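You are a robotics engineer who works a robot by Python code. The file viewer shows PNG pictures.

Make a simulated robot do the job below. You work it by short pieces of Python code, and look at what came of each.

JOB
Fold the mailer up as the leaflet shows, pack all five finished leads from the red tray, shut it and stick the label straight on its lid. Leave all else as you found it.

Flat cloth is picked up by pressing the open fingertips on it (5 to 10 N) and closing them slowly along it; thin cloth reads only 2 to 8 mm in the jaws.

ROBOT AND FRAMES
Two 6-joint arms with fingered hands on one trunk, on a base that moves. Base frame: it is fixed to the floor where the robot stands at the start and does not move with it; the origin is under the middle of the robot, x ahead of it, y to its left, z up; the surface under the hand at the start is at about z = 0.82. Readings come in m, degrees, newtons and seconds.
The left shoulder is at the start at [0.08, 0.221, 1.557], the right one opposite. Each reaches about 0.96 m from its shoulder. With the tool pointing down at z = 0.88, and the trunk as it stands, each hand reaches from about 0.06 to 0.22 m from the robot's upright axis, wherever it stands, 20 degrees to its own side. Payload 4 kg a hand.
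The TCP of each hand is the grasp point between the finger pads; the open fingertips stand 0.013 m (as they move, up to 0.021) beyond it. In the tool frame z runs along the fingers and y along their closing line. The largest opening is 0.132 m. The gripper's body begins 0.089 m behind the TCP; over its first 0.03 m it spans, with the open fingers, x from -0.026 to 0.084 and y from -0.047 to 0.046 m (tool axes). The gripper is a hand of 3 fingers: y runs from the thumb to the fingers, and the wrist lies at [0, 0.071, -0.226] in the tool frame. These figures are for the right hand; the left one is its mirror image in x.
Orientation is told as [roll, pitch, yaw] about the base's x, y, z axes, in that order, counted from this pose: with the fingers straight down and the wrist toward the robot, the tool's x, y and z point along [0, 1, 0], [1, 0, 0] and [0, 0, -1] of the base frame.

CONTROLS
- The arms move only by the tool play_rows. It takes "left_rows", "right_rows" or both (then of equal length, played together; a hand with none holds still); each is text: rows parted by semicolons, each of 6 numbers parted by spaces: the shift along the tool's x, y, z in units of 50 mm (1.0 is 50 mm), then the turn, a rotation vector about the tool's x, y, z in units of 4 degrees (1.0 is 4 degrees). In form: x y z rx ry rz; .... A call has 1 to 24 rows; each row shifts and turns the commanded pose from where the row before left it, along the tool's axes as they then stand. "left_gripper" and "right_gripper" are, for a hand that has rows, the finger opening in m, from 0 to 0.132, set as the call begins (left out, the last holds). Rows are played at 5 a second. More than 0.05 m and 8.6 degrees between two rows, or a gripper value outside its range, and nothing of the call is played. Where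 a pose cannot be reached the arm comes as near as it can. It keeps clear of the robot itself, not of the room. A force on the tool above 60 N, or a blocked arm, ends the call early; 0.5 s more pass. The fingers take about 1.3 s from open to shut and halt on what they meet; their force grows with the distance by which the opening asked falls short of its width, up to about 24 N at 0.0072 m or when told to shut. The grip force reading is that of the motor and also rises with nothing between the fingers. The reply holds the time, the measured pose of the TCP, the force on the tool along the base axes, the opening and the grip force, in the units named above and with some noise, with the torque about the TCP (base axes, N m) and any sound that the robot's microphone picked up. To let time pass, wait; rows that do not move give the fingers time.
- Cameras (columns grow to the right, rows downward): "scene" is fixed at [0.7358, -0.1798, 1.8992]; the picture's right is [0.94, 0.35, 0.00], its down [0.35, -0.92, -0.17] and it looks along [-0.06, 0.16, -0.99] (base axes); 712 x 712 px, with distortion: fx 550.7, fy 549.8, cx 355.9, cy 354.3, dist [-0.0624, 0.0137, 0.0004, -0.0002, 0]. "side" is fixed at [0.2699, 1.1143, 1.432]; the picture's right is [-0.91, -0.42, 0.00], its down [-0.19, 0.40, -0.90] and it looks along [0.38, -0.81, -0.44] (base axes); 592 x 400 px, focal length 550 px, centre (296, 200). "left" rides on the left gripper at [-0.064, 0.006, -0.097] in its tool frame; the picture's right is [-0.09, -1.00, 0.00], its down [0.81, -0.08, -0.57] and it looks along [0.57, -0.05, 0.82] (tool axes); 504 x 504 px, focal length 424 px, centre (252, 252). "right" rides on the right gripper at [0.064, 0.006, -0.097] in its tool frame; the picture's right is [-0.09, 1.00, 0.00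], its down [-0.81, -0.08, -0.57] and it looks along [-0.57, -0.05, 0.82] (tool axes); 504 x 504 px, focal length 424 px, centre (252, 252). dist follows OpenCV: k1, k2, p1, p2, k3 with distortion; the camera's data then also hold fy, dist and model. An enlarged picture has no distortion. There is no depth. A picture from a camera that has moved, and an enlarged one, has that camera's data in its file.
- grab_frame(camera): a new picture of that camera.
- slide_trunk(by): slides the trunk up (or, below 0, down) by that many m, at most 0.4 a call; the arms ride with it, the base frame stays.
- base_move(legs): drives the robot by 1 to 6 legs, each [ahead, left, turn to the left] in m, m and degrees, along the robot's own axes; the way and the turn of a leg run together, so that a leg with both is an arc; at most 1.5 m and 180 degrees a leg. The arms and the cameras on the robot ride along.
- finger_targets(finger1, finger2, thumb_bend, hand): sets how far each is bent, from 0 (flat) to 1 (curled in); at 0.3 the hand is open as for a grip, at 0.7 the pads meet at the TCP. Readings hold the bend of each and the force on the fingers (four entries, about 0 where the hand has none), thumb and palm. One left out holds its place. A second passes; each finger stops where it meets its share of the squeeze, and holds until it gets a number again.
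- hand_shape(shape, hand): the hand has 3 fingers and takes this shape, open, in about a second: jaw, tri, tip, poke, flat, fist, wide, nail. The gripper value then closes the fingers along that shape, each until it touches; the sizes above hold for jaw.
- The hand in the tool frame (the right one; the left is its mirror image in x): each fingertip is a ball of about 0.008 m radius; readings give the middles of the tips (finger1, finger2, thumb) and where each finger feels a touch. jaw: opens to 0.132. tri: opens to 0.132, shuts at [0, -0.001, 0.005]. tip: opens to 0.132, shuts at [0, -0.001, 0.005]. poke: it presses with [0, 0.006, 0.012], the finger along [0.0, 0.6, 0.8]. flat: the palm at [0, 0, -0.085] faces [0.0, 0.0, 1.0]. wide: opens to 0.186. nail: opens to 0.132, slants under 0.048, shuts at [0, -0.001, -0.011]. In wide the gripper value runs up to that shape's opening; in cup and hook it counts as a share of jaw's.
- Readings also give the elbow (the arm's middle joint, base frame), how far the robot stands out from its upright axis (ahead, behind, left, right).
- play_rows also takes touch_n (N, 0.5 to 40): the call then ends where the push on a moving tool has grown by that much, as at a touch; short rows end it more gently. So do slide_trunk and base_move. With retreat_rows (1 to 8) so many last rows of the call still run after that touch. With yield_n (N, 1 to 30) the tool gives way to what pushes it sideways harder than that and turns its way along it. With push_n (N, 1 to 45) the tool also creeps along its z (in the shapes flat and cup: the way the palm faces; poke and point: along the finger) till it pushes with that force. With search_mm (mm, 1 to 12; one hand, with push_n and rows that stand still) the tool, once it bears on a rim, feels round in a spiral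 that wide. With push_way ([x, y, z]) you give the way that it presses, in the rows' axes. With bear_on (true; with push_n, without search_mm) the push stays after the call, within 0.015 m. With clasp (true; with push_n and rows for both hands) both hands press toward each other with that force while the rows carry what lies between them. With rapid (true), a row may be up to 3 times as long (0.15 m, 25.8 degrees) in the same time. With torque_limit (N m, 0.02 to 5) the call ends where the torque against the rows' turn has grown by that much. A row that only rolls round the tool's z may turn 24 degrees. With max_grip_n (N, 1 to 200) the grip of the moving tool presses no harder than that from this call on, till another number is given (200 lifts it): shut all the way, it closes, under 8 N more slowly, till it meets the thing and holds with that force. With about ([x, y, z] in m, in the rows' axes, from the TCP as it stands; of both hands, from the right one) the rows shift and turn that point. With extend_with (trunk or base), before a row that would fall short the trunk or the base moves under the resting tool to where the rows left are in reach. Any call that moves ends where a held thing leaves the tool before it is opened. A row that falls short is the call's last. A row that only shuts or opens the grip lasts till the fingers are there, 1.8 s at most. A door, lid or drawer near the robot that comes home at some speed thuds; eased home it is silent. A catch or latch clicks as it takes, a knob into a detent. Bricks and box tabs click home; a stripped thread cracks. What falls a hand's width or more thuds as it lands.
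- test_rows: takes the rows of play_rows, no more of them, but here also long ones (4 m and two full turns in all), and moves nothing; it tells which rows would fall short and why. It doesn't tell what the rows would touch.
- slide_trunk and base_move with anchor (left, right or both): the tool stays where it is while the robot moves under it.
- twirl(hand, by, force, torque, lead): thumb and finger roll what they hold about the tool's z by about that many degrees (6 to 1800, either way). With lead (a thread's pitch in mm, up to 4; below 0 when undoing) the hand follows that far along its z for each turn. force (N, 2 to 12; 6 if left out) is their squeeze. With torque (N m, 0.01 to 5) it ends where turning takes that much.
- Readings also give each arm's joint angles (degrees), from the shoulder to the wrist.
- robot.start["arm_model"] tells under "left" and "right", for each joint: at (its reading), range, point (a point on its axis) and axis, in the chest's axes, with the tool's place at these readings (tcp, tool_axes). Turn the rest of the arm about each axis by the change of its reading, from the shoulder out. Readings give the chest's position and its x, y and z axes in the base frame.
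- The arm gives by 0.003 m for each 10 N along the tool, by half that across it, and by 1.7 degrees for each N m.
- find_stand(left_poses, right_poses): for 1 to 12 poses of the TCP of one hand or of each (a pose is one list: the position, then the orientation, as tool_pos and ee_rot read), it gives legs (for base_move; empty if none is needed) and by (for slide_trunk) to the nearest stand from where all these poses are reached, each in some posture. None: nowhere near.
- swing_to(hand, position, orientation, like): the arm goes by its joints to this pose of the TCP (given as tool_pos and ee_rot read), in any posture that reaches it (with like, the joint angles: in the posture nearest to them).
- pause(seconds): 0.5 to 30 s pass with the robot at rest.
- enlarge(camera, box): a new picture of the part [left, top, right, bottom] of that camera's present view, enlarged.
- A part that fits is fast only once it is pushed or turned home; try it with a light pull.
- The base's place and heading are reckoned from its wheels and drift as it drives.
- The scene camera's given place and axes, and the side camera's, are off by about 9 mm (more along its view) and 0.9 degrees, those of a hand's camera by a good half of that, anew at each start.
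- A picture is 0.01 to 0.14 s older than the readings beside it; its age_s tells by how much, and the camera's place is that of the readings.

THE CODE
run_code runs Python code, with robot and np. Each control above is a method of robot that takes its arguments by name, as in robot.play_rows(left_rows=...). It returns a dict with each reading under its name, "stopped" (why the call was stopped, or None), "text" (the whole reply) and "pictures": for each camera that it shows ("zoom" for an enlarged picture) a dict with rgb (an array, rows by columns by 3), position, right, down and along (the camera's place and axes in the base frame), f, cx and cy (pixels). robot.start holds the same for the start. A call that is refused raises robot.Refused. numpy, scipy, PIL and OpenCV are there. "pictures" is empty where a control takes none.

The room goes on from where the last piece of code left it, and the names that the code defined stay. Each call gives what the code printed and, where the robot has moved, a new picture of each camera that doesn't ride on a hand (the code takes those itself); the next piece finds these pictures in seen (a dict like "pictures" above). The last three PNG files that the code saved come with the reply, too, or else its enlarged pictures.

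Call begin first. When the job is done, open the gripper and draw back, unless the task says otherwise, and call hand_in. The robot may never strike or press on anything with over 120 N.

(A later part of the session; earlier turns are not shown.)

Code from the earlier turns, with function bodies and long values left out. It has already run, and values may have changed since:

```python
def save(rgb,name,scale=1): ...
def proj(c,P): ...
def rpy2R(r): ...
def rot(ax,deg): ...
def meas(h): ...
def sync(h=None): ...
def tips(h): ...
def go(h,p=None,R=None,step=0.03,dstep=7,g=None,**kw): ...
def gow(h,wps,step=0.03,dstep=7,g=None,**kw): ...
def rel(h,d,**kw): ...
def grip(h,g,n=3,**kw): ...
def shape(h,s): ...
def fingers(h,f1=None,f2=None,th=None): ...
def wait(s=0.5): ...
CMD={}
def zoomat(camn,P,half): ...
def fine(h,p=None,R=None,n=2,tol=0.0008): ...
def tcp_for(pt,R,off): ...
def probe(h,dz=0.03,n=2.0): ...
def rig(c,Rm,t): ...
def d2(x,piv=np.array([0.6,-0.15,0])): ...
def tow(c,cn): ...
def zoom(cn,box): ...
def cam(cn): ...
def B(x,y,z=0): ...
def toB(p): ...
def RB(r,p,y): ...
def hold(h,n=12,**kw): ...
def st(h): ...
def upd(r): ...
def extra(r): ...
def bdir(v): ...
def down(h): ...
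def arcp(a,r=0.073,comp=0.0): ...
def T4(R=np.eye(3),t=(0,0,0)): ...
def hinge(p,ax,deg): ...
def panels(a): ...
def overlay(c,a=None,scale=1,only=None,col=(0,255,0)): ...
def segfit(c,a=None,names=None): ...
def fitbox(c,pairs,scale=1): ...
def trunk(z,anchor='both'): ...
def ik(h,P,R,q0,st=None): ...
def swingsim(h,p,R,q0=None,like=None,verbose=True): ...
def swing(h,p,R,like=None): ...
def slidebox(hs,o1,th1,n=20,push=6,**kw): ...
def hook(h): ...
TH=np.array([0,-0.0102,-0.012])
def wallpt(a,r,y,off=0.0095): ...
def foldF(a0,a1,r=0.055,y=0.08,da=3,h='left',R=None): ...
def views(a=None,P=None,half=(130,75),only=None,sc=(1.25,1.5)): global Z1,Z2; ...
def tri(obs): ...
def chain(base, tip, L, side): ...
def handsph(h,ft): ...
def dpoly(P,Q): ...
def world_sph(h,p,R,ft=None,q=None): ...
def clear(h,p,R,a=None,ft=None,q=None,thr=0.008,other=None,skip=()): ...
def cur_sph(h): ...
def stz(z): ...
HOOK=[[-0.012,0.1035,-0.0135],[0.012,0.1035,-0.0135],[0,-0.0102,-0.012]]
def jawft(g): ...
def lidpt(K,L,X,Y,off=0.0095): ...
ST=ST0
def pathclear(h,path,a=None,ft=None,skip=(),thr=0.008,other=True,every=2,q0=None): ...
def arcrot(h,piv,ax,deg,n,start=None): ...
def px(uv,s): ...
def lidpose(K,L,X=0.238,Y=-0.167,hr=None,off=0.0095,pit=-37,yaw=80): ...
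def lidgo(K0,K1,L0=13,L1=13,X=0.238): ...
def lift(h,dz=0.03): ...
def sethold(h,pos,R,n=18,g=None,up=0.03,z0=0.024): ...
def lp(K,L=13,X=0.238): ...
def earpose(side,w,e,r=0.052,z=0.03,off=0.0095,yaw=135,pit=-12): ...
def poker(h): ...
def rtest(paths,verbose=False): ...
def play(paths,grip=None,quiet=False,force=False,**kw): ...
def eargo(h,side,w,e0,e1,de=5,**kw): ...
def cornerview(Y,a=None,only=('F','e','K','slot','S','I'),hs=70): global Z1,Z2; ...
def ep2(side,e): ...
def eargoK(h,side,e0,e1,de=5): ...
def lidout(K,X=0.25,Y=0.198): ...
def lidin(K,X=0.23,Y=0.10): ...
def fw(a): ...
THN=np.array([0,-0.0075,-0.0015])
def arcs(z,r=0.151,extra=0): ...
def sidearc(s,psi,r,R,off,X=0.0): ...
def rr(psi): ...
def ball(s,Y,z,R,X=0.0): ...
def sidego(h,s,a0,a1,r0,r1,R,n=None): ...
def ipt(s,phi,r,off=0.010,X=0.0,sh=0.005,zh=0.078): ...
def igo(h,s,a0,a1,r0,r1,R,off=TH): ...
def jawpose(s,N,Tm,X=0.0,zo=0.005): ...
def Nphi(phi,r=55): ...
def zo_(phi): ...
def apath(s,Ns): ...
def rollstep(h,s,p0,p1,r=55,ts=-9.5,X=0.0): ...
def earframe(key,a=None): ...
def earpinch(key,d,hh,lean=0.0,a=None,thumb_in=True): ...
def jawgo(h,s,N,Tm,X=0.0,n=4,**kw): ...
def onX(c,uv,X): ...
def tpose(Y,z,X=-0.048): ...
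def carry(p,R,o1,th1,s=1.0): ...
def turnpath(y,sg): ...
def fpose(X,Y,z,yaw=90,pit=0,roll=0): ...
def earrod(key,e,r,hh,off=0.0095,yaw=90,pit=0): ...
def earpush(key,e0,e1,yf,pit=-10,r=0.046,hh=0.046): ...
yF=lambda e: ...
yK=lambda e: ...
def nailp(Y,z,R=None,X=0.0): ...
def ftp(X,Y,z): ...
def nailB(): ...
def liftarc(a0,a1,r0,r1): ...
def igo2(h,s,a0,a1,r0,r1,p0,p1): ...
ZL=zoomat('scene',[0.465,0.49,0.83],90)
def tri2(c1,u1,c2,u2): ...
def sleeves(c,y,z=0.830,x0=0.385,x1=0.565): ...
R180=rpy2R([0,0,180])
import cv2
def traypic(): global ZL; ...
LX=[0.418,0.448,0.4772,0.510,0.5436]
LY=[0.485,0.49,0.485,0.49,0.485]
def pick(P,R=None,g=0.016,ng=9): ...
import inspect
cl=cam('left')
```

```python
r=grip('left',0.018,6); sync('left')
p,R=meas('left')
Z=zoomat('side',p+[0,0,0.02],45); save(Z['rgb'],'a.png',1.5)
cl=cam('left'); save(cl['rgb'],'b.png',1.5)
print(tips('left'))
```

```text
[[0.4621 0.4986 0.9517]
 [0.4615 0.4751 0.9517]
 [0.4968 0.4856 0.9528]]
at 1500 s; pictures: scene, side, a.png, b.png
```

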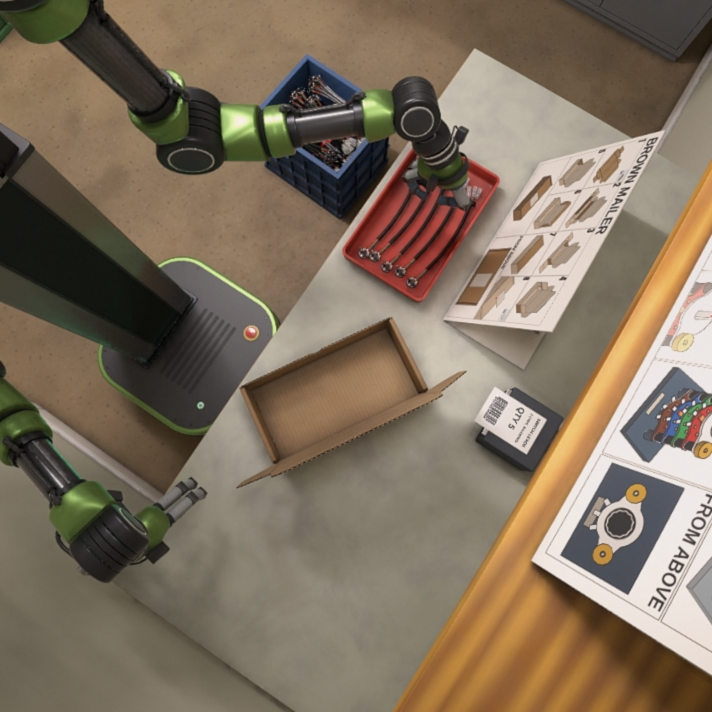

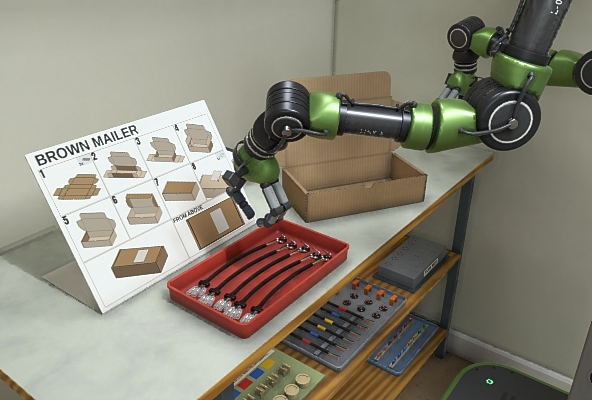

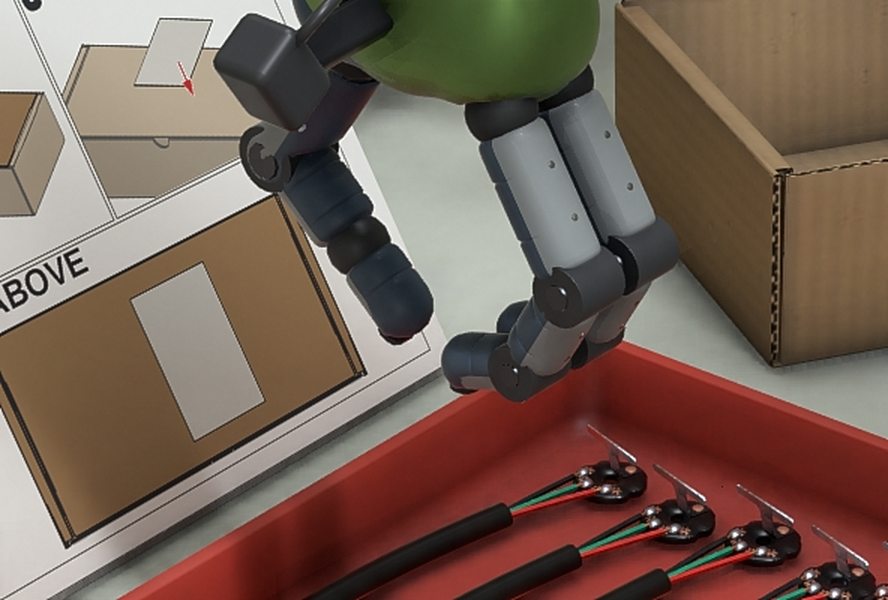

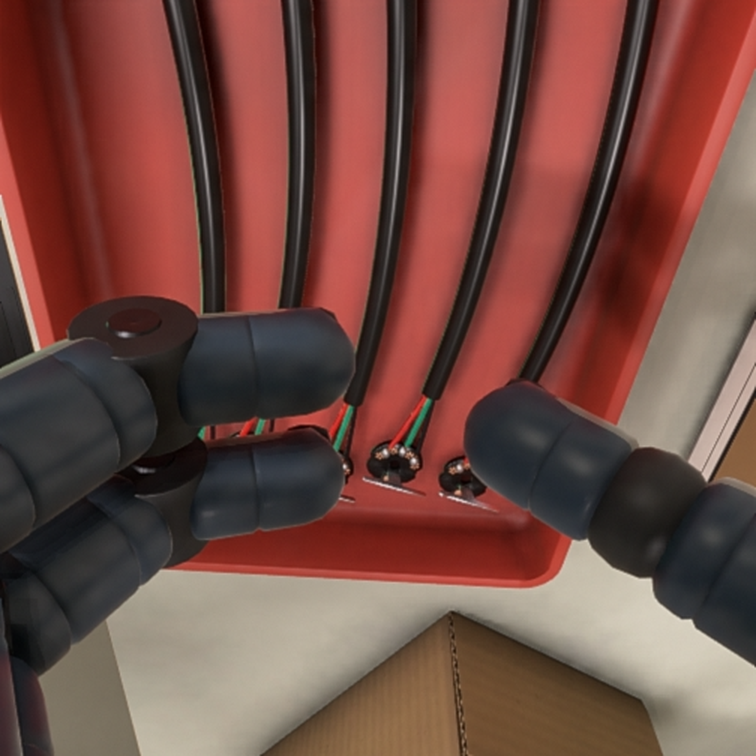

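```python
shape('left','jaw'); grip('left',0.016,7); sync('left')
def ts(h='left'):
    p,R=meas(h); t=ST.get(h+'_touch')
    print(' tipsT',((tips(h)-p)@R*1000).round(1).tolist(),'z',(tips(h)[:,2]*1000).round(1).tolist(),'gap',ST[h+'_finger_gap'],'ff',ST[h+'_finger forces'],'F',ST[h+'_ft_force'],'touch',t)
R=R180; P=np.array([0.4775,0.492]); off=[0,-0.0005,0.005]
gow('left',[(tcp_for([P[0],P[1],0.90],R,off),R),(tcp_for([P[0],P[1],0.845],R,off),R)],g=0.016,quiet=True); fine('left')
r=go('left',tcp_for([P[0],P[1],0.828],R,off),R,step=0.0015,touch_n=2.0,quiet=True); wait(0.5); sync('left'); ts()
pw=[0,0,1]
r=play({'left':[CMD['left']]*4},push_n=2,push_way=pw,quiet=True); sync('left'); ts()
cl=cam('left'); save(cl['rgb'],'a.png',1.5)
r=play({'left':[CMD['left']]*7},grip={'left':0.0},max_grip_n=3.5,push_n=2,push_way=pw,quiet=True); sync('left'); ts(); print(extra(r))
cl=cam('left'); save(cl['rgb'],'b.png',1.5)
r=rel('left',[0,0,0.015],step=0.004,quiet=True); ts(); print(extra(r))
for i in range(3): wait(1.0); ts()
cl=cam('left'); save(cl['rgb'],'c.png',1.5)
```

```text
tipsT [[-11.9, 15.2, 4.7], [12.1, 15.6, 5.6], [0.2, -17.2, 3.6]] z [833.5, 832.6, 834.6] gap 0.0149 ff [0.0, 0.0, 0.0, 0.0, 0.1, 0.1] F [0.06, -0.29, 1.1] touch None
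 tipsT [[-11.9, 15.2, 4.7], [11.9, 15.7, 4.6], [0.2, -17.2, 3.6]] z [833.2, 833.3, 834.3] gap 0.016 ff [0.2, 0.0, 0.0, 0.0, 1.6, 0.0] F [0.78, 0.17, 1.4] touch [None, None, [0.0003, -0.0185, 0.0158]]
 tipsT [[-12.3, 10.1, 4.7], [12.6, 9.1, 5.1], [-0.1, -10.7, 3.7]] z [833.3, 833.0, 834.3] gap 0.0019 ff [2.0, 2.7, 0.0, 0.1, 4.1, 0.0] F [-0.43, 0.11, 2.2] touch [[-0.0114, 0.004, 0.0084], [0.0108, 0.0041, 0.0104], [-0.0006, -0.0048, 0.0081]]

 tipsT [[-11.9, 5.3, 4.2], [11.8, 6.6, 5.5], [-0.4, -6.6, 3.3]] z [844.2, 843.0, 845.1] gap 0.0 ff [0.0, 0.1, 0.0, 0.0, 0.1, 0.0] F [-0.35, -0.28, 0.6] touch None
stopped in row 4 (left hand): the held thing left the tool; the commanded pose is now the measured one
 tipsT [[-11.6, 4.5, 4.8], [11.8, 6.6, 5.5], [-0.4, -6.6, 3.3]] z [843.7, 843.1, 845.2] gap 0.0 ff [0.0, 0.1, 0.0, 0.0, 0.0, 0.0] F [-0.04, -0.73, -0.1] touch None
 tipsT [[-11.6, 4.5, 4.8], [12.0, 4.7, 3.9], [-0.0, -4.8, 2.6]] z [843.6, 844.6, 845.8] gap 0.0 ff [0.0, 0.1, 0.0, 0.1, 0.0, 0.0] F [-0.46, 0.21, -0.7] touch None
 tipsT [[-11.6, 4.5, 4.8], [12.0, 4.7, 3.9], [-0.0, -4.8, 2.6]] z [843.6, 844.6, 845.8] gap 0.0 ff [0.0, 0.0, 0.0, 0.0, 0.0, 0.0] F [-0.12, 0.08, -0.4] touch None
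at 1518 s; pictures: scene, side, a.png, b.png, c.png
```

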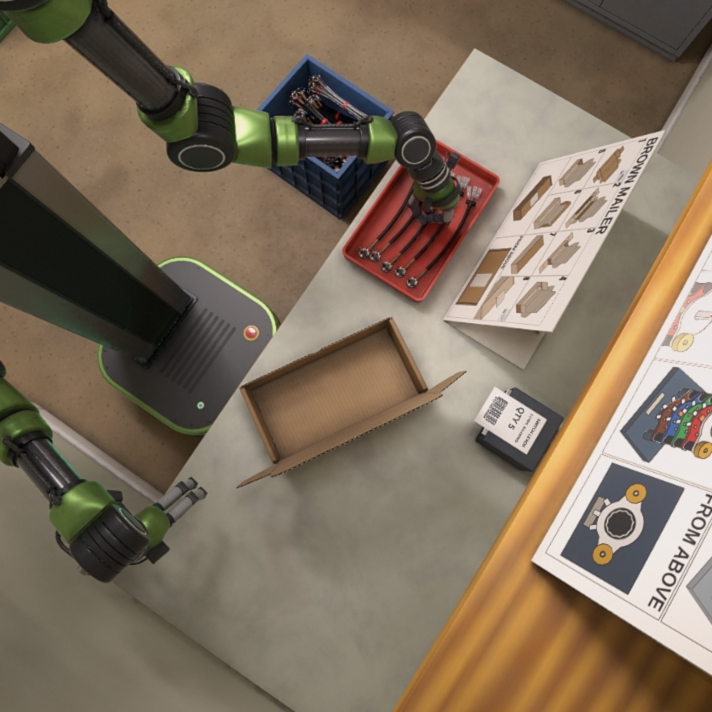

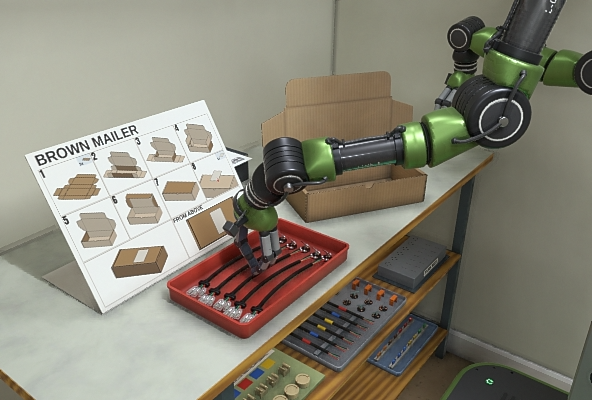

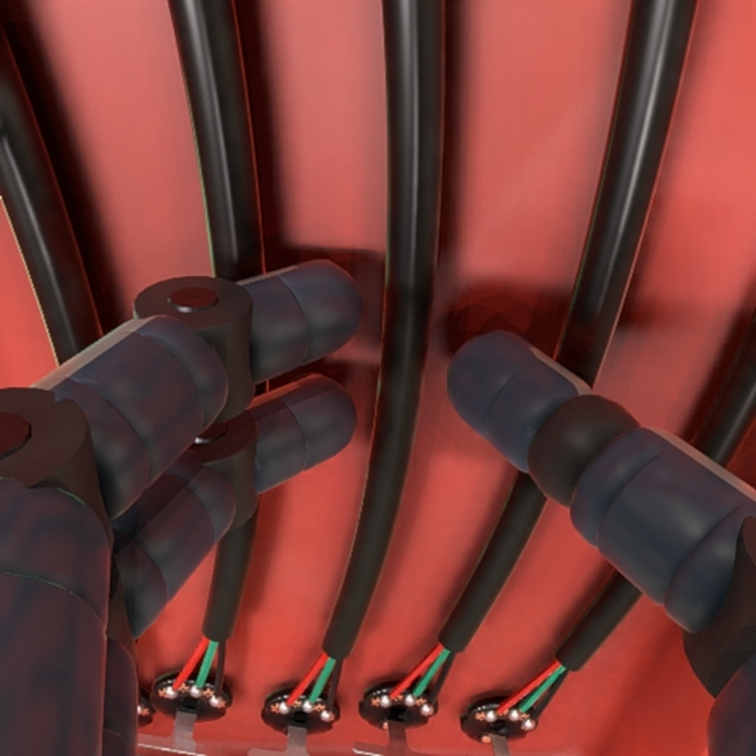

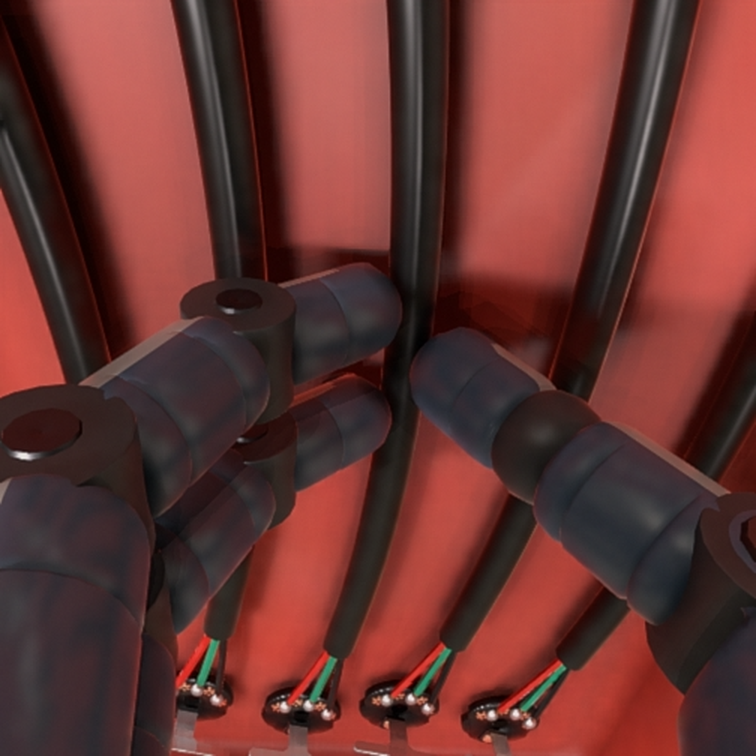

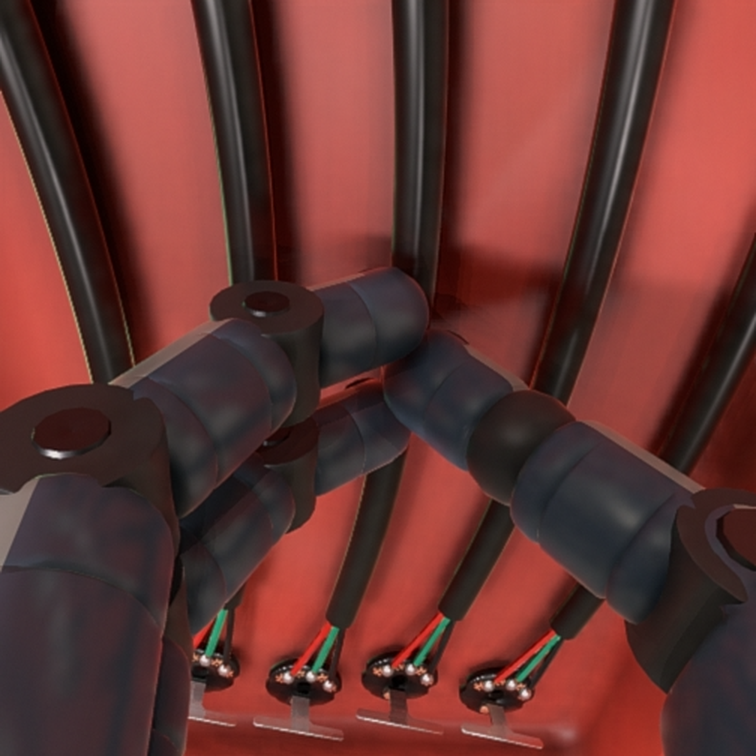

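```python
def slide(P,d,R=None,g=0.016,yaw=0):
    R=R180 if R is None else R; off=[0,-0.0005,0.005]
    grip('left',g,4,max_grip_n=3.5); sync('left')
    z=meas('left')[0][2]
    gow('left',[(tcp_for([P[0],P[1],0.846],R,off),R)],quiet=True); fine('left')
    r=go('left',tcp_for([P[0],P[1],0.8348],R,off),R,step=0.002,touch_n=2.0,quiet=True); wait(0.5); ts()
    r=grip('left',0.003,6,max_grip_n=3); ts()
    r=rel('left',[d[0],d[1],0],step=0.003,touch_n=2.5,quiet=True); wait(0.5); print(extra(r)); ts()
    grip('left',0.012,4); sync('left')
    rel('left',[0,0,0.02],step=0.006,quiet=True)
slide([0.478,0.492],[-0.0115,0])
rel('left',[0,0,0.085],step=0.02,quiet=True); wait(0.5)
shape('left','nail'); grip('left',0.016,7); sync('left')
traypic()
```

```text
 tipsT [[-11.9, 15.7, 4.9], [11.9, 16.4, 5.7], [-0.0, -17.5, 3.9]] z [834.6, 833.9, 835.6] gap 0.0159 ff [0.1, 0.0, 0.0, 0.0, 0.1, 0.1] F [0.17, 0.14, 0.7] touch None
 tipsT [[-11.8, 10.3, 4.7], [11.0, 9.5, 4.7], [0.5, -10.8, 2.8]] z [834.9, 835.0, 836.8] gap 0.0059 ff [0.7, 0.5, 0.0, 0.0, 1.3, 0.0] F [0.2, 0.97, 0.3] touch [[-0.0119, 0.0049, 0.0078], [0.012, 0.0021, 0.008], [-0.0004, -0.0043, 0.0077]]

 tipsT [[-12.4, 8.9, 5.2], [11.0, 9.5, 4.7], [0.2, -9.8, 3.4]] z [834.8, 835.4, 836.6] gap 0.0045 ff [0.6, 0.2, 0.1, 0.0, 1.1, 0.0] F [-0.01, -1.33, 0.9] touch [[-0.0121, 0.0036, 0.0086], [0.0114, 0.0034, 0.009], [0.0002, -0.0042, 0.0088]]
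0.42 [0.4141, 0.4377, 0.4623, 0.505, 0.5382]
0.487 [0.4174, 0.4434, 0.4684, 0.5104, 0.544]
0.555 [0.3892, 0.397, 0.4101, 0.4372, 0.46, 0.4768, 0.5074, 0.5397]
at 1536 s; pictures: scene, side, a.png
```

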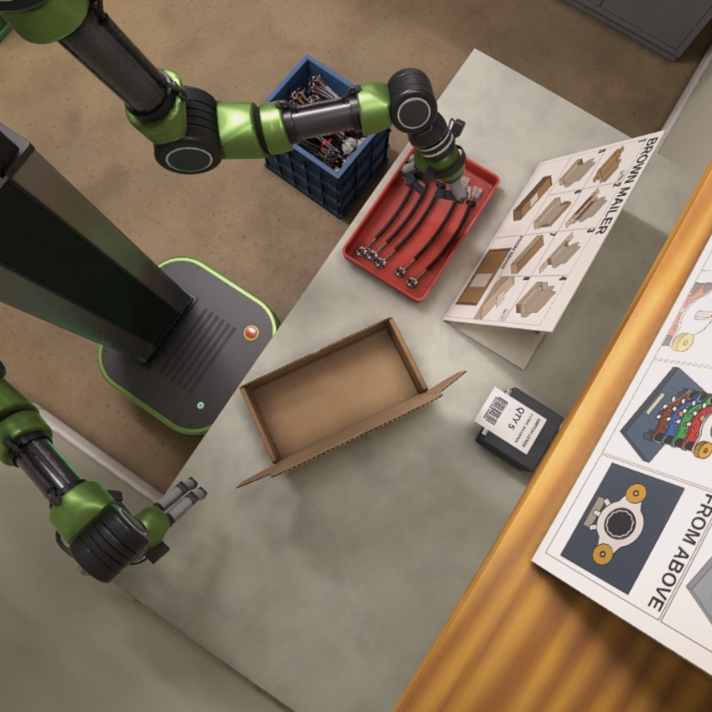

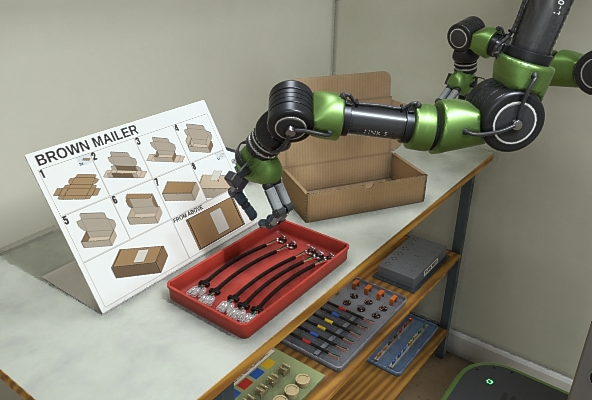

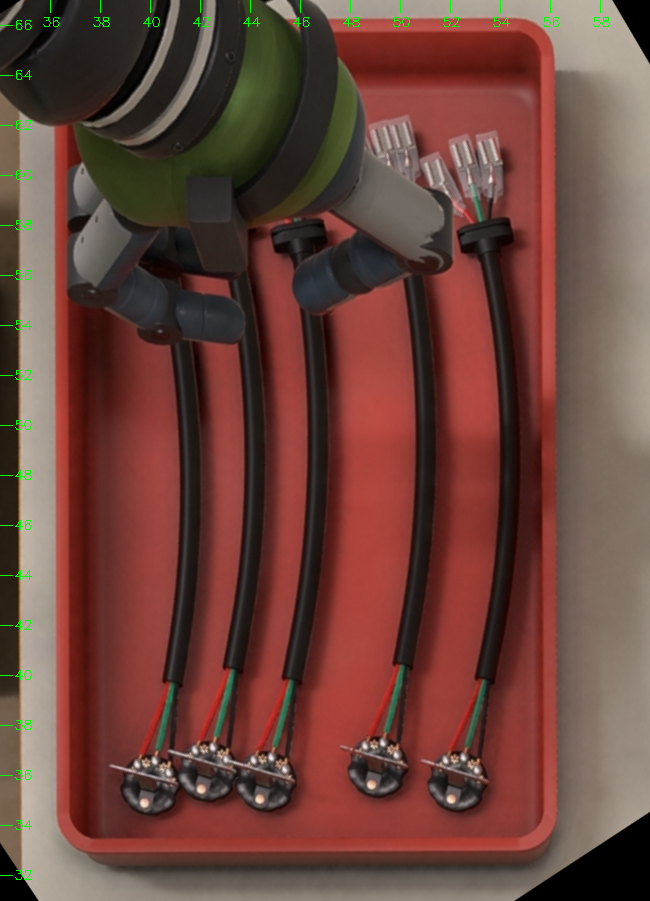

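```python
p,R=meas('left')
Z=zoomat('side',p+[0,0,0.035],50)
im=Z['rgb'].copy()
# grid in the thumb plane (tool x=0)
for y in range(-80,81,20):
    pts=np.array([p+R@np.array([0,y,z])/1000 for z in (-90,0)]); uv=proj(Z,pts); cv2.line(im,tuple(np.int32(uv[0])),tuple(np.int32(uv[1])),(0,255,0) if y else (255,255,0),1)
for z in range(-90,1,20):
    pts=np.array([p+R@np.array([0,y,z])/1000 for y in (-80,80)]); uv=proj(Z,pts); cv2.line(im,tuple(np.int32(uv[0])),tuple(np.int32(uv[1])),(0,255,0),1)
for t in proj(Z,tips('left')): cv2.circle(im,tuple(np.int32(t)),3,(255,0,255),-1)
save(im,'a.png',1.5); print(im.shape); ts()
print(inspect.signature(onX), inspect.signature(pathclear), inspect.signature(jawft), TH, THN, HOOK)
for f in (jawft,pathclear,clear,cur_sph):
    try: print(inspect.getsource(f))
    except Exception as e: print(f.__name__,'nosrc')
```

```text
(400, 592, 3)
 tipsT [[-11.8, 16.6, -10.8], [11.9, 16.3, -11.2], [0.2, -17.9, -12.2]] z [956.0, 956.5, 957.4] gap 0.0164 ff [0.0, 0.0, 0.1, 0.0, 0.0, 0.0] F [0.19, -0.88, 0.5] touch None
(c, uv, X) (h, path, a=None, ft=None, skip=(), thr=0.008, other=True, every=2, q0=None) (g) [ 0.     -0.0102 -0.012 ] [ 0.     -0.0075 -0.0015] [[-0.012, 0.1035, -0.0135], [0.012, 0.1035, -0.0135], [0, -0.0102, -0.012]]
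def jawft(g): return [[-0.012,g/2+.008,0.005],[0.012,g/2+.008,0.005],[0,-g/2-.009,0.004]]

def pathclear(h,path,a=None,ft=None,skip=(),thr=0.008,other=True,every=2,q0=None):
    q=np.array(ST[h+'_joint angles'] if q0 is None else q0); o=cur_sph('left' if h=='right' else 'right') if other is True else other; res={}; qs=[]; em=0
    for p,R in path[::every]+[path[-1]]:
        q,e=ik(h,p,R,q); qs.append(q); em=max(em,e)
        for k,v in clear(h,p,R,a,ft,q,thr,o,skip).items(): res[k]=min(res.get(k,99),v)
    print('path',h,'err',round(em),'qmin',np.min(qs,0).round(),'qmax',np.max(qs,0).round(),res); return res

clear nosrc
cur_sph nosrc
at 1536 s; pictures: a.png
```

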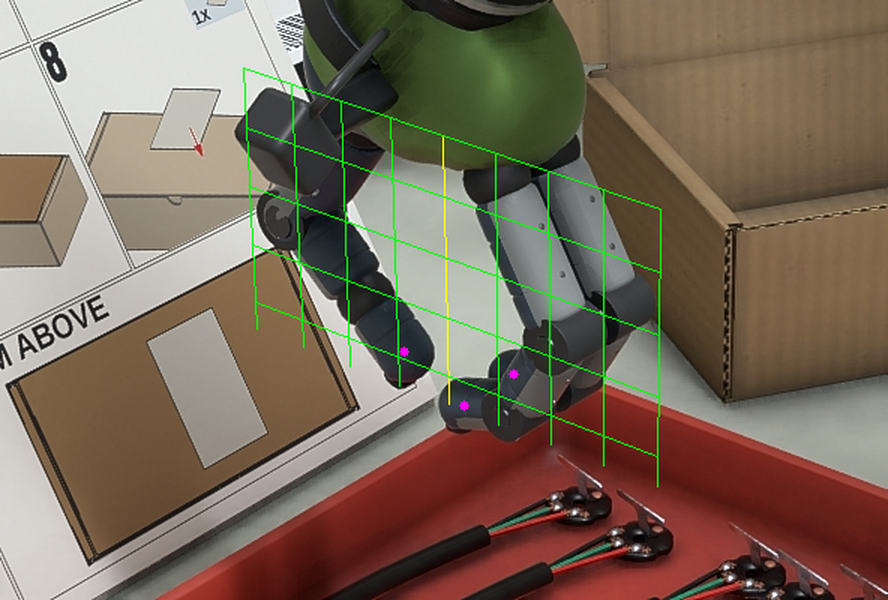

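```python
shape('left','jaw'); grip('left',0.016,7); sync('left')
gow('left',[(tcp_for([0.5095,0.492,0.90],R180,[0,0,0.005]),R180)],quiet=True)
slide([0.5095,0.492],[0.010,0])
slide([0.467,0.488],[0.0215,0])
rel('left',[0,0,0.085],step=0.02,quiet=True); wait(0.5)
shape('left','nail'); grip('left',0.016,7); sync('left')
traypic()
```

```text
tipsT [[-11.4, 15.4, 4.6], [11.3, 16.0, 4.4], [0.3, -16.3, 4.0]] z [835.6, 835.8, 836.4] gap 0.0171 ff [0.1, 0.0, 0.0, 0.0, 0.0, 0.0] F [0.04, -0.2, -0.4] touch None
 tipsT [[-12.1, 9.4, 4.9], [12.2, 9.5, 3.2], [-0.4, -9.9, 2.6]] z [835.6, 837.3, 837.9] gap 0.0051 ff [0.2, 0.5, 0.0, 0.1, 0.8, 0.0] F [0.28, 0.57, 0.6] touch [None, [0.0129, 0.0032, 0.0093], [-0.0001, -0.0038, 0.0087]]
stopped in row 4 (left hand): the force on the tool changed by as much as was asked; the commanded pose now lies on the row's line, as far along as the tool got
 tipsT [[-12.2, 8.8, 4.0], [12.2, 9.5, 3.2], [0.6, -9.1, 3.1]] z [837.4, 838.2, 838.3] gap 0.0045 ff [1.0, 1.9, 0.1, 0.0, 0.3, 0.0] F [-1.79, 0.22, 1.7] touch [[-0.012, 0.0038, 0.0092], [0.0118, 0.0038, 0.0094], [-0.0002, -0.0027, 0.01]]
 tipsT [[-12.3, 15.3, 5.2], [11.6, 15.9, 5.3], [-0.1, -17.0, 3.7]] z [842.0, 841.9, 843.5] gap 0.0156 ff [0.1, 0.1, 0.1, 0.0, 0.1, 0.0] F [0.33, -0.54, 1.0] touch None
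 tipsT [[-11.5, 10.0, 4.3], [11.3, 8.6, 5.8], [0.4, -9.8, 4.4]] z [843.4, 841.9, 843.3] gap 0.0023 ff [0.0, 0.0, 0.1, 0.0, 1.3, 0.0] F [-0.72, 0.46, 0.9] touch [None, None, [0.0023, -0.0114, 0.0151]]

 tipsT [[-11.5, 10.0, 4.3], [11.3, 8.6, 5.8], [1.1, -11.1, 4.2]] z [842.9, 841.4, 843.0] gap 0.0022 ff [0.0, 0.0, 0.0, 0.0, 0.1, 0.0] F [0.13, -0.59, 0.1] touch None
0.42 [0.4191, 0.4416, 0.4683, 0.5109, 0.5437]
0.487 [0.4225, 0.4483, 0.4747, 0.5155, 0.5494]
0.555 [0.3933, 0.4098, 0.417, 0.4287, 0.4446, 0.4705, 0.4806, 0.4897, 0.5014, 0.5451]
at 1575 s; pictures: scene, side, a.png
```

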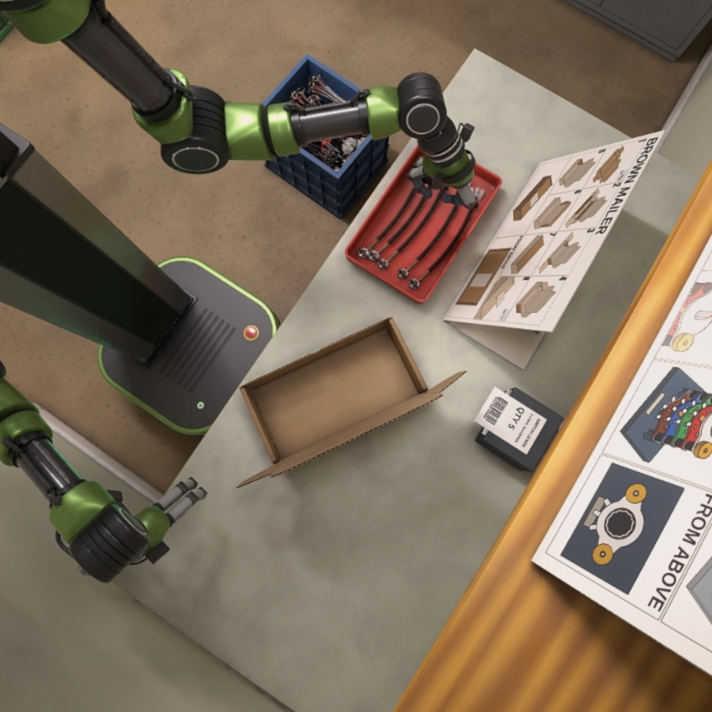

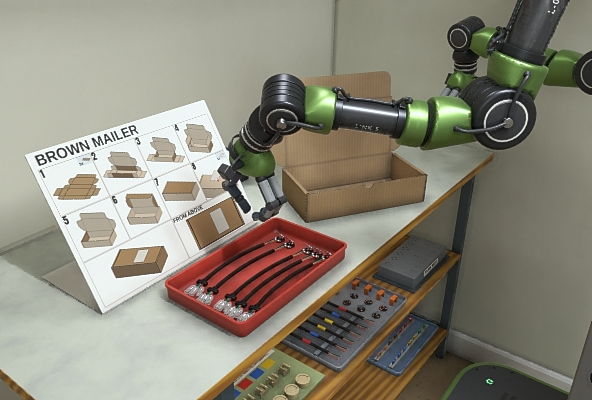

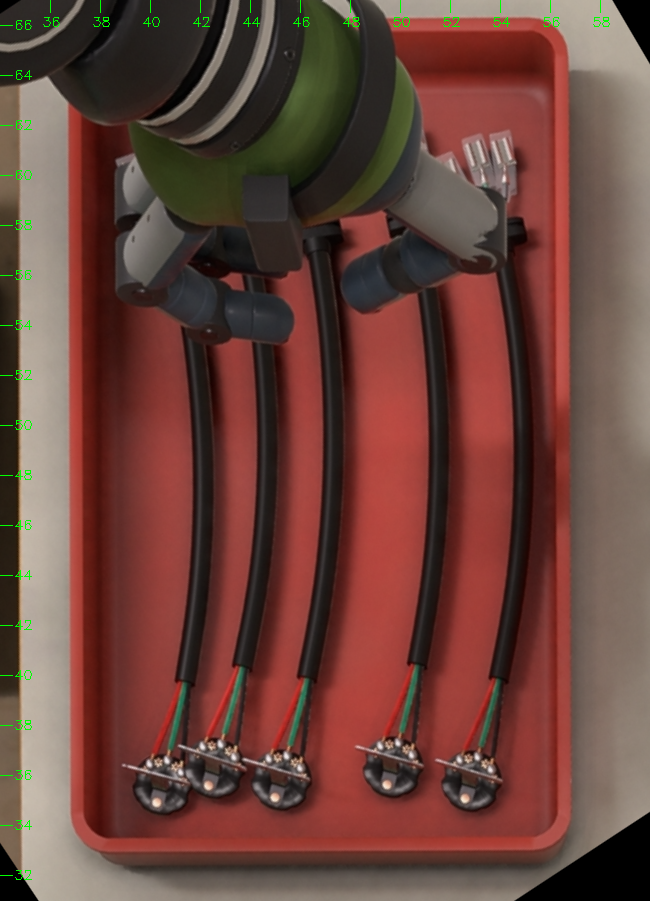

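```python
OFFN=[0,-0.0005,-0.0115]
def ndown(P,yaw=0,g=0.013,pit=0):
    R=rot([0,0,1],yaw)@rpy2R([0,pit,180])
    grip('left',g,5,max_grip_n=5); sync('left')
    gow('left',[(tcp_for([P[0],P[1],0.90],R,OFFN),R),(tcp_for([P[0],P[1],0.853],R,OFFN),R)],quiet=True); fine('left')
    cl=cam('left'); save(cl['rgb'],'a.png',1.3)
    r=go('left',tcp_for([P[0],P[1],0.828],R,OFFN),R,step=0.0015,touch_n=1.8,quiet=True); wait(0.5); sync('left'); ts()
    cl=cam('left'); save(cl['rgb'],'b.png',1.3)
    Z=zoomat('side',[P[0],P[1],0.85],40); save(Z['rgb'],'c.png',1.5)
ndown([0.5115,0.452],-3.4)
```

```text
tipsT [[-11.7, 13.7, -11.0], [12.1, 13.3, -11.3], [0.5, -15.1, -12.8]] z [835.2, 835.5, 836.8] gap 0.0121 ff [0.4, 0.2, 0.0, 0.0, 0.0, 0.1] F [1.04, -0.08, 0.5] touch [[-0.0107, 0.036, -0.008], None, None]
at 1584 s; pictures: scene, side, a.png, b.png, c.png
```

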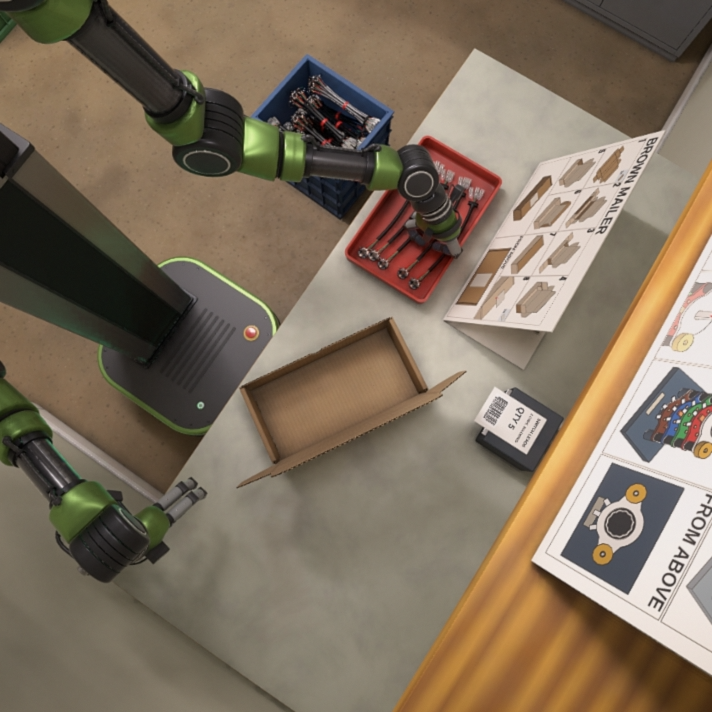

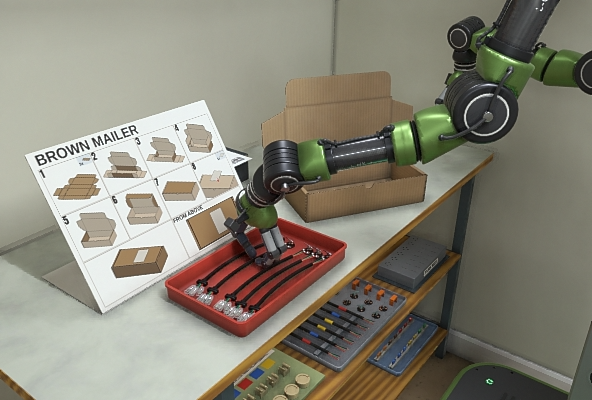

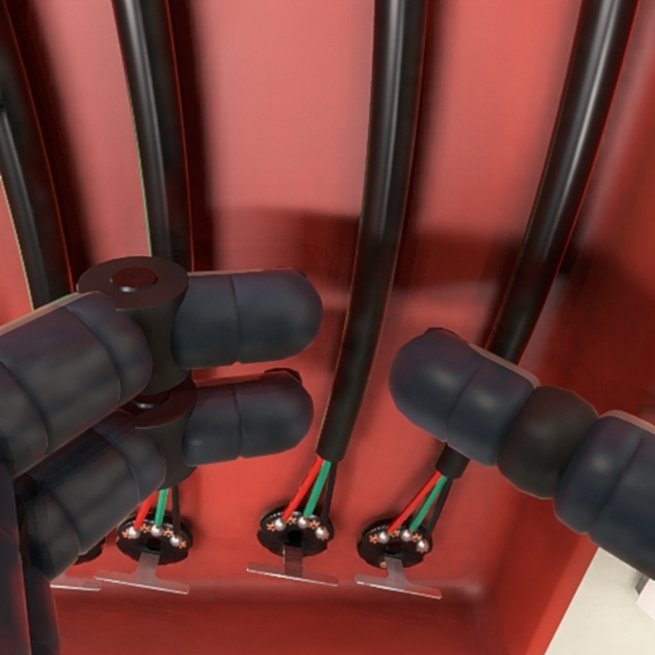

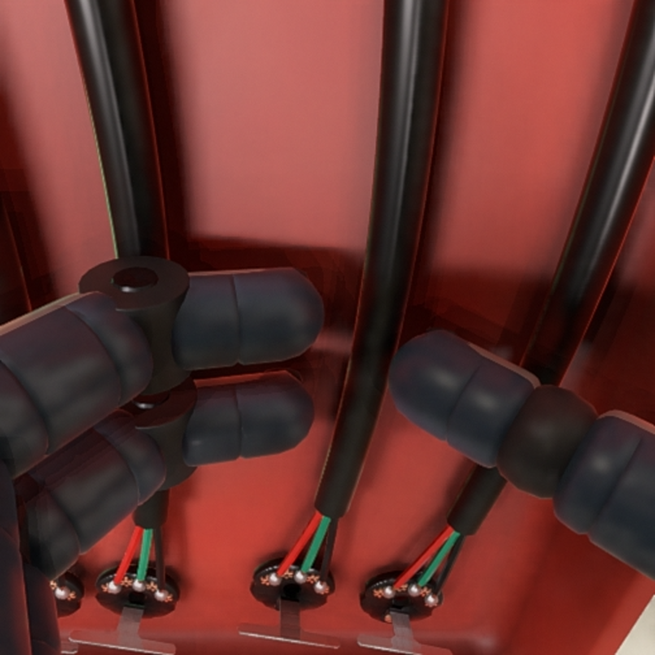

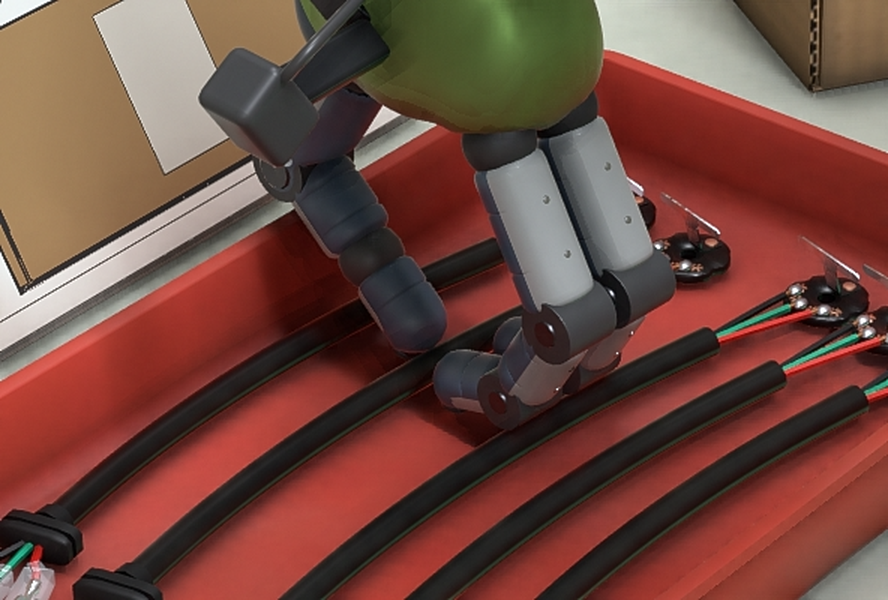

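```python
def nclose(up=0.02):
    pw=(meas('left')[1].T@np.array([0,0,-1.0])).round(3).tolist()
    r=play({'left':[CMD['left']]*5},push_n=3,push_way=pw,quiet=True); sync('left'); ts()
    r=play({'left':[CMD['left']]*7},grip={'left':0.0},max_grip_n=5,push_n=3,push_way=pw,quiet=True); sync('left'); ts(); print(extra(r))
    cl=cam('left'); save(cl['rgb'],'a.png',1.3)
    r=rel('left',[0,0,up],step=0.005,quiet=True); ts(); print(extra(r))
    wait(1.5); ts()
    cl=cam('left'); save(cl['rgb'],'b.png',1.3)
    Z=zoomat('side',meas('left')[0],70); save(Z['rgb'],'c.png',1.5)
nclose()
```

```text
tipsT [[-11.7, 13.7, -11.0], [12.1, 13.3, -11.3], [0.5, -15.1, -12.8]] z [835.0, 835.3, 836.6] gap 0.0121 ff [1.2, 1.0, 0.0, 0.0, 0.5, 0.0] F [-0.08, -1.04, 2.4] touch [[-0.0109, 0.0363, -0.0085], [0.0107, 0.0386, -0.0077], [-0.0005, -0.0532, -0.0311]]
 tipsT [[-12.3, 9.1, -10.1], [12.1, 9.5, -9.0], [0.4, -9.4, -12.0]] z [833.8, 832.6, 835.6] gap 0.002 ff [2.7, 3.7, 0.0, 0.1, 4.2, 0.0] F [-0.09, -0.53, 2.5] touch [[-0.0073, 0.0032, -0.0046], [0.015, 0.0038, -0.0049], [0.0, -0.0048, -0.008]]

 tipsT [[-10.9, 4.8, -12.0], [12.7, 5.1, -12.4], [-0.4, -6.5, -13.5]] z [853.1, 853.5, 854.6] gap 0.0 ff [0.1, 0.0, 0.0, 0.0, 0.0, 0.1] F [-0.02, 0.1, -0.5] touch None
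stopped in row 4 (left hand): the held thing left the tool; the commanded pose is now the measured one
 tipsT [[-10.9, 4.8, -12.0], [12.7, 5.1, -12.4], [0.2, -4.9, -12.8]] z [853.2, 853.6, 854.0] gap 0.0 ff [0.0, 0.1, 0.0, 0.0, 0.1, 0.1] F [-1.14, 0.05, 0.2] touch None
at 1591 s; pictures: scene, side, a.png, b.png, c.png
```

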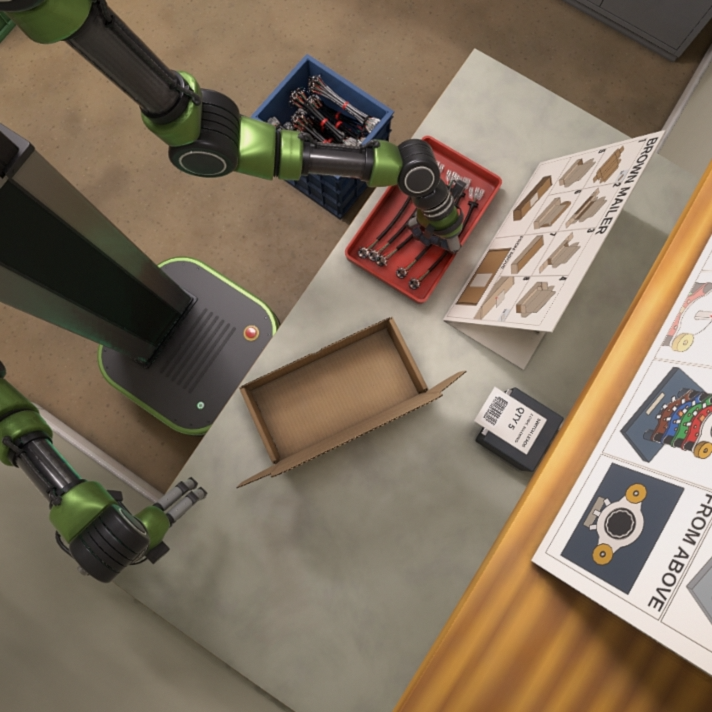

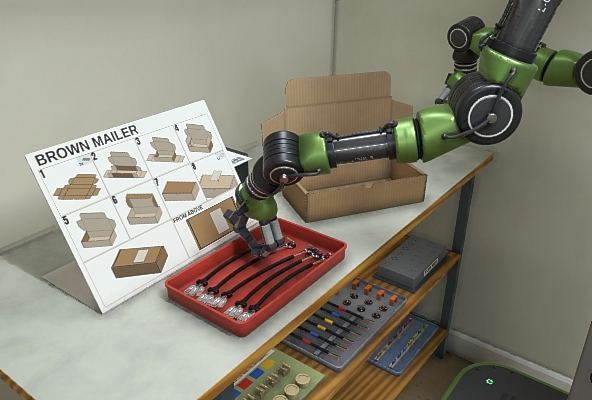

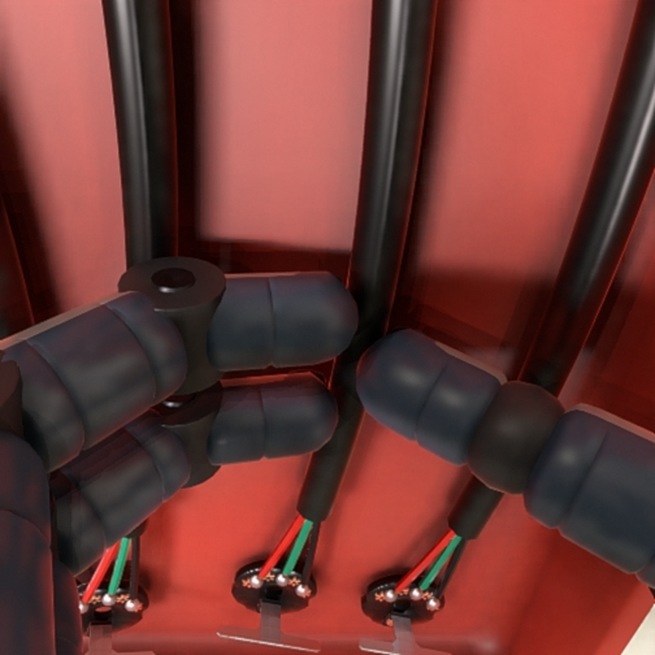

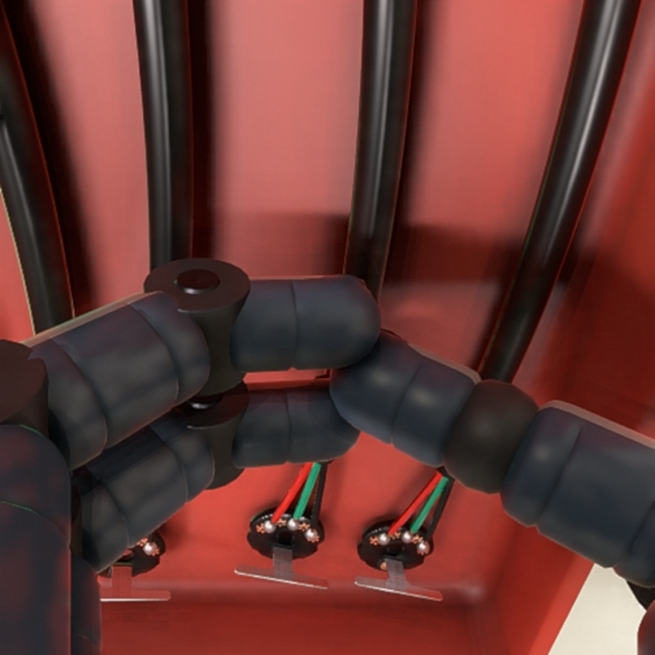

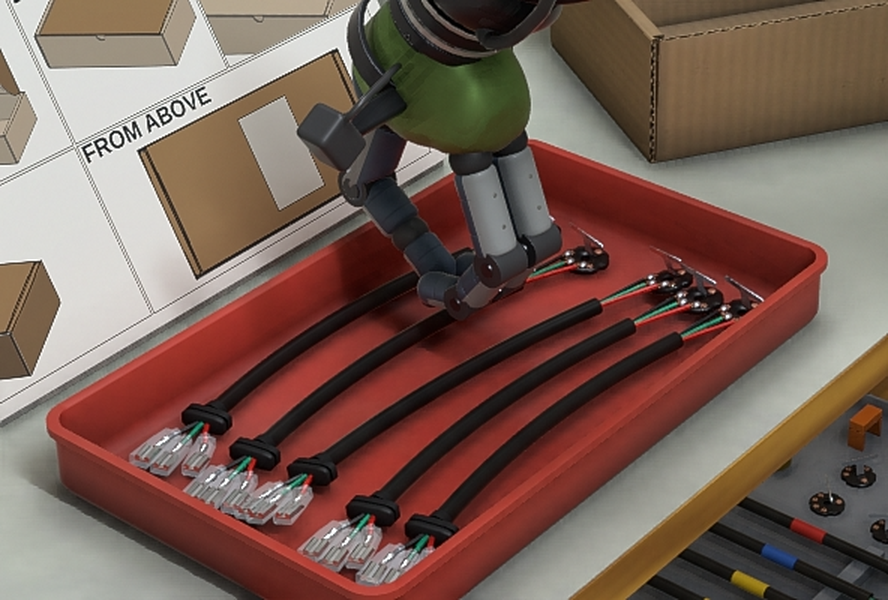

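```python
gow('left',[(np.array([0.51,0.46,0.93]),R180),(np.array([0.50,0.56,0.99]),R180)],quiet=True); wait(0.5)
traypic(); print(ST['left_joint angles'])
for y in (0.41,0.43,0.45,0.47,0.51,0.53): print(y,[round(float(a)-0.002,4) for a,b in sleeves(ZL,y)])
```

```text
0.42 [0.4192, 0.4416, 0.4638, 0.5073, 0.5437]
0.487 [0.4228, 0.4483, 0.4768, 0.5151, 0.5494]
0.555 [0.4152, 0.4434, 0.478, 0.5106, 0.5452]
[44.4, 17.0, 0.0, 84.6, 28.0, -72.8, 134.0]
0.41 [0.4156, 0.4376, 0.4591, 0.5035, 0.5398]
0.43 [0.4186, 0.4415, 0.4645, 0.5069, 0.5432]
0.45 [0.4201, 0.4441, 0.4685, 0.5108, 0.5456]
0.47 [0.4208, 0.4459, 0.4729, 0.5123, 0.5471]
0.51 [0.4193, 0.446, 0.4765, 0.5126, 0.5482]
0.53 [0.4172, 0.4445, 0.4768, 0.5114, 0.5467]
at 1593 s; pictures: scene, side, a.png
```

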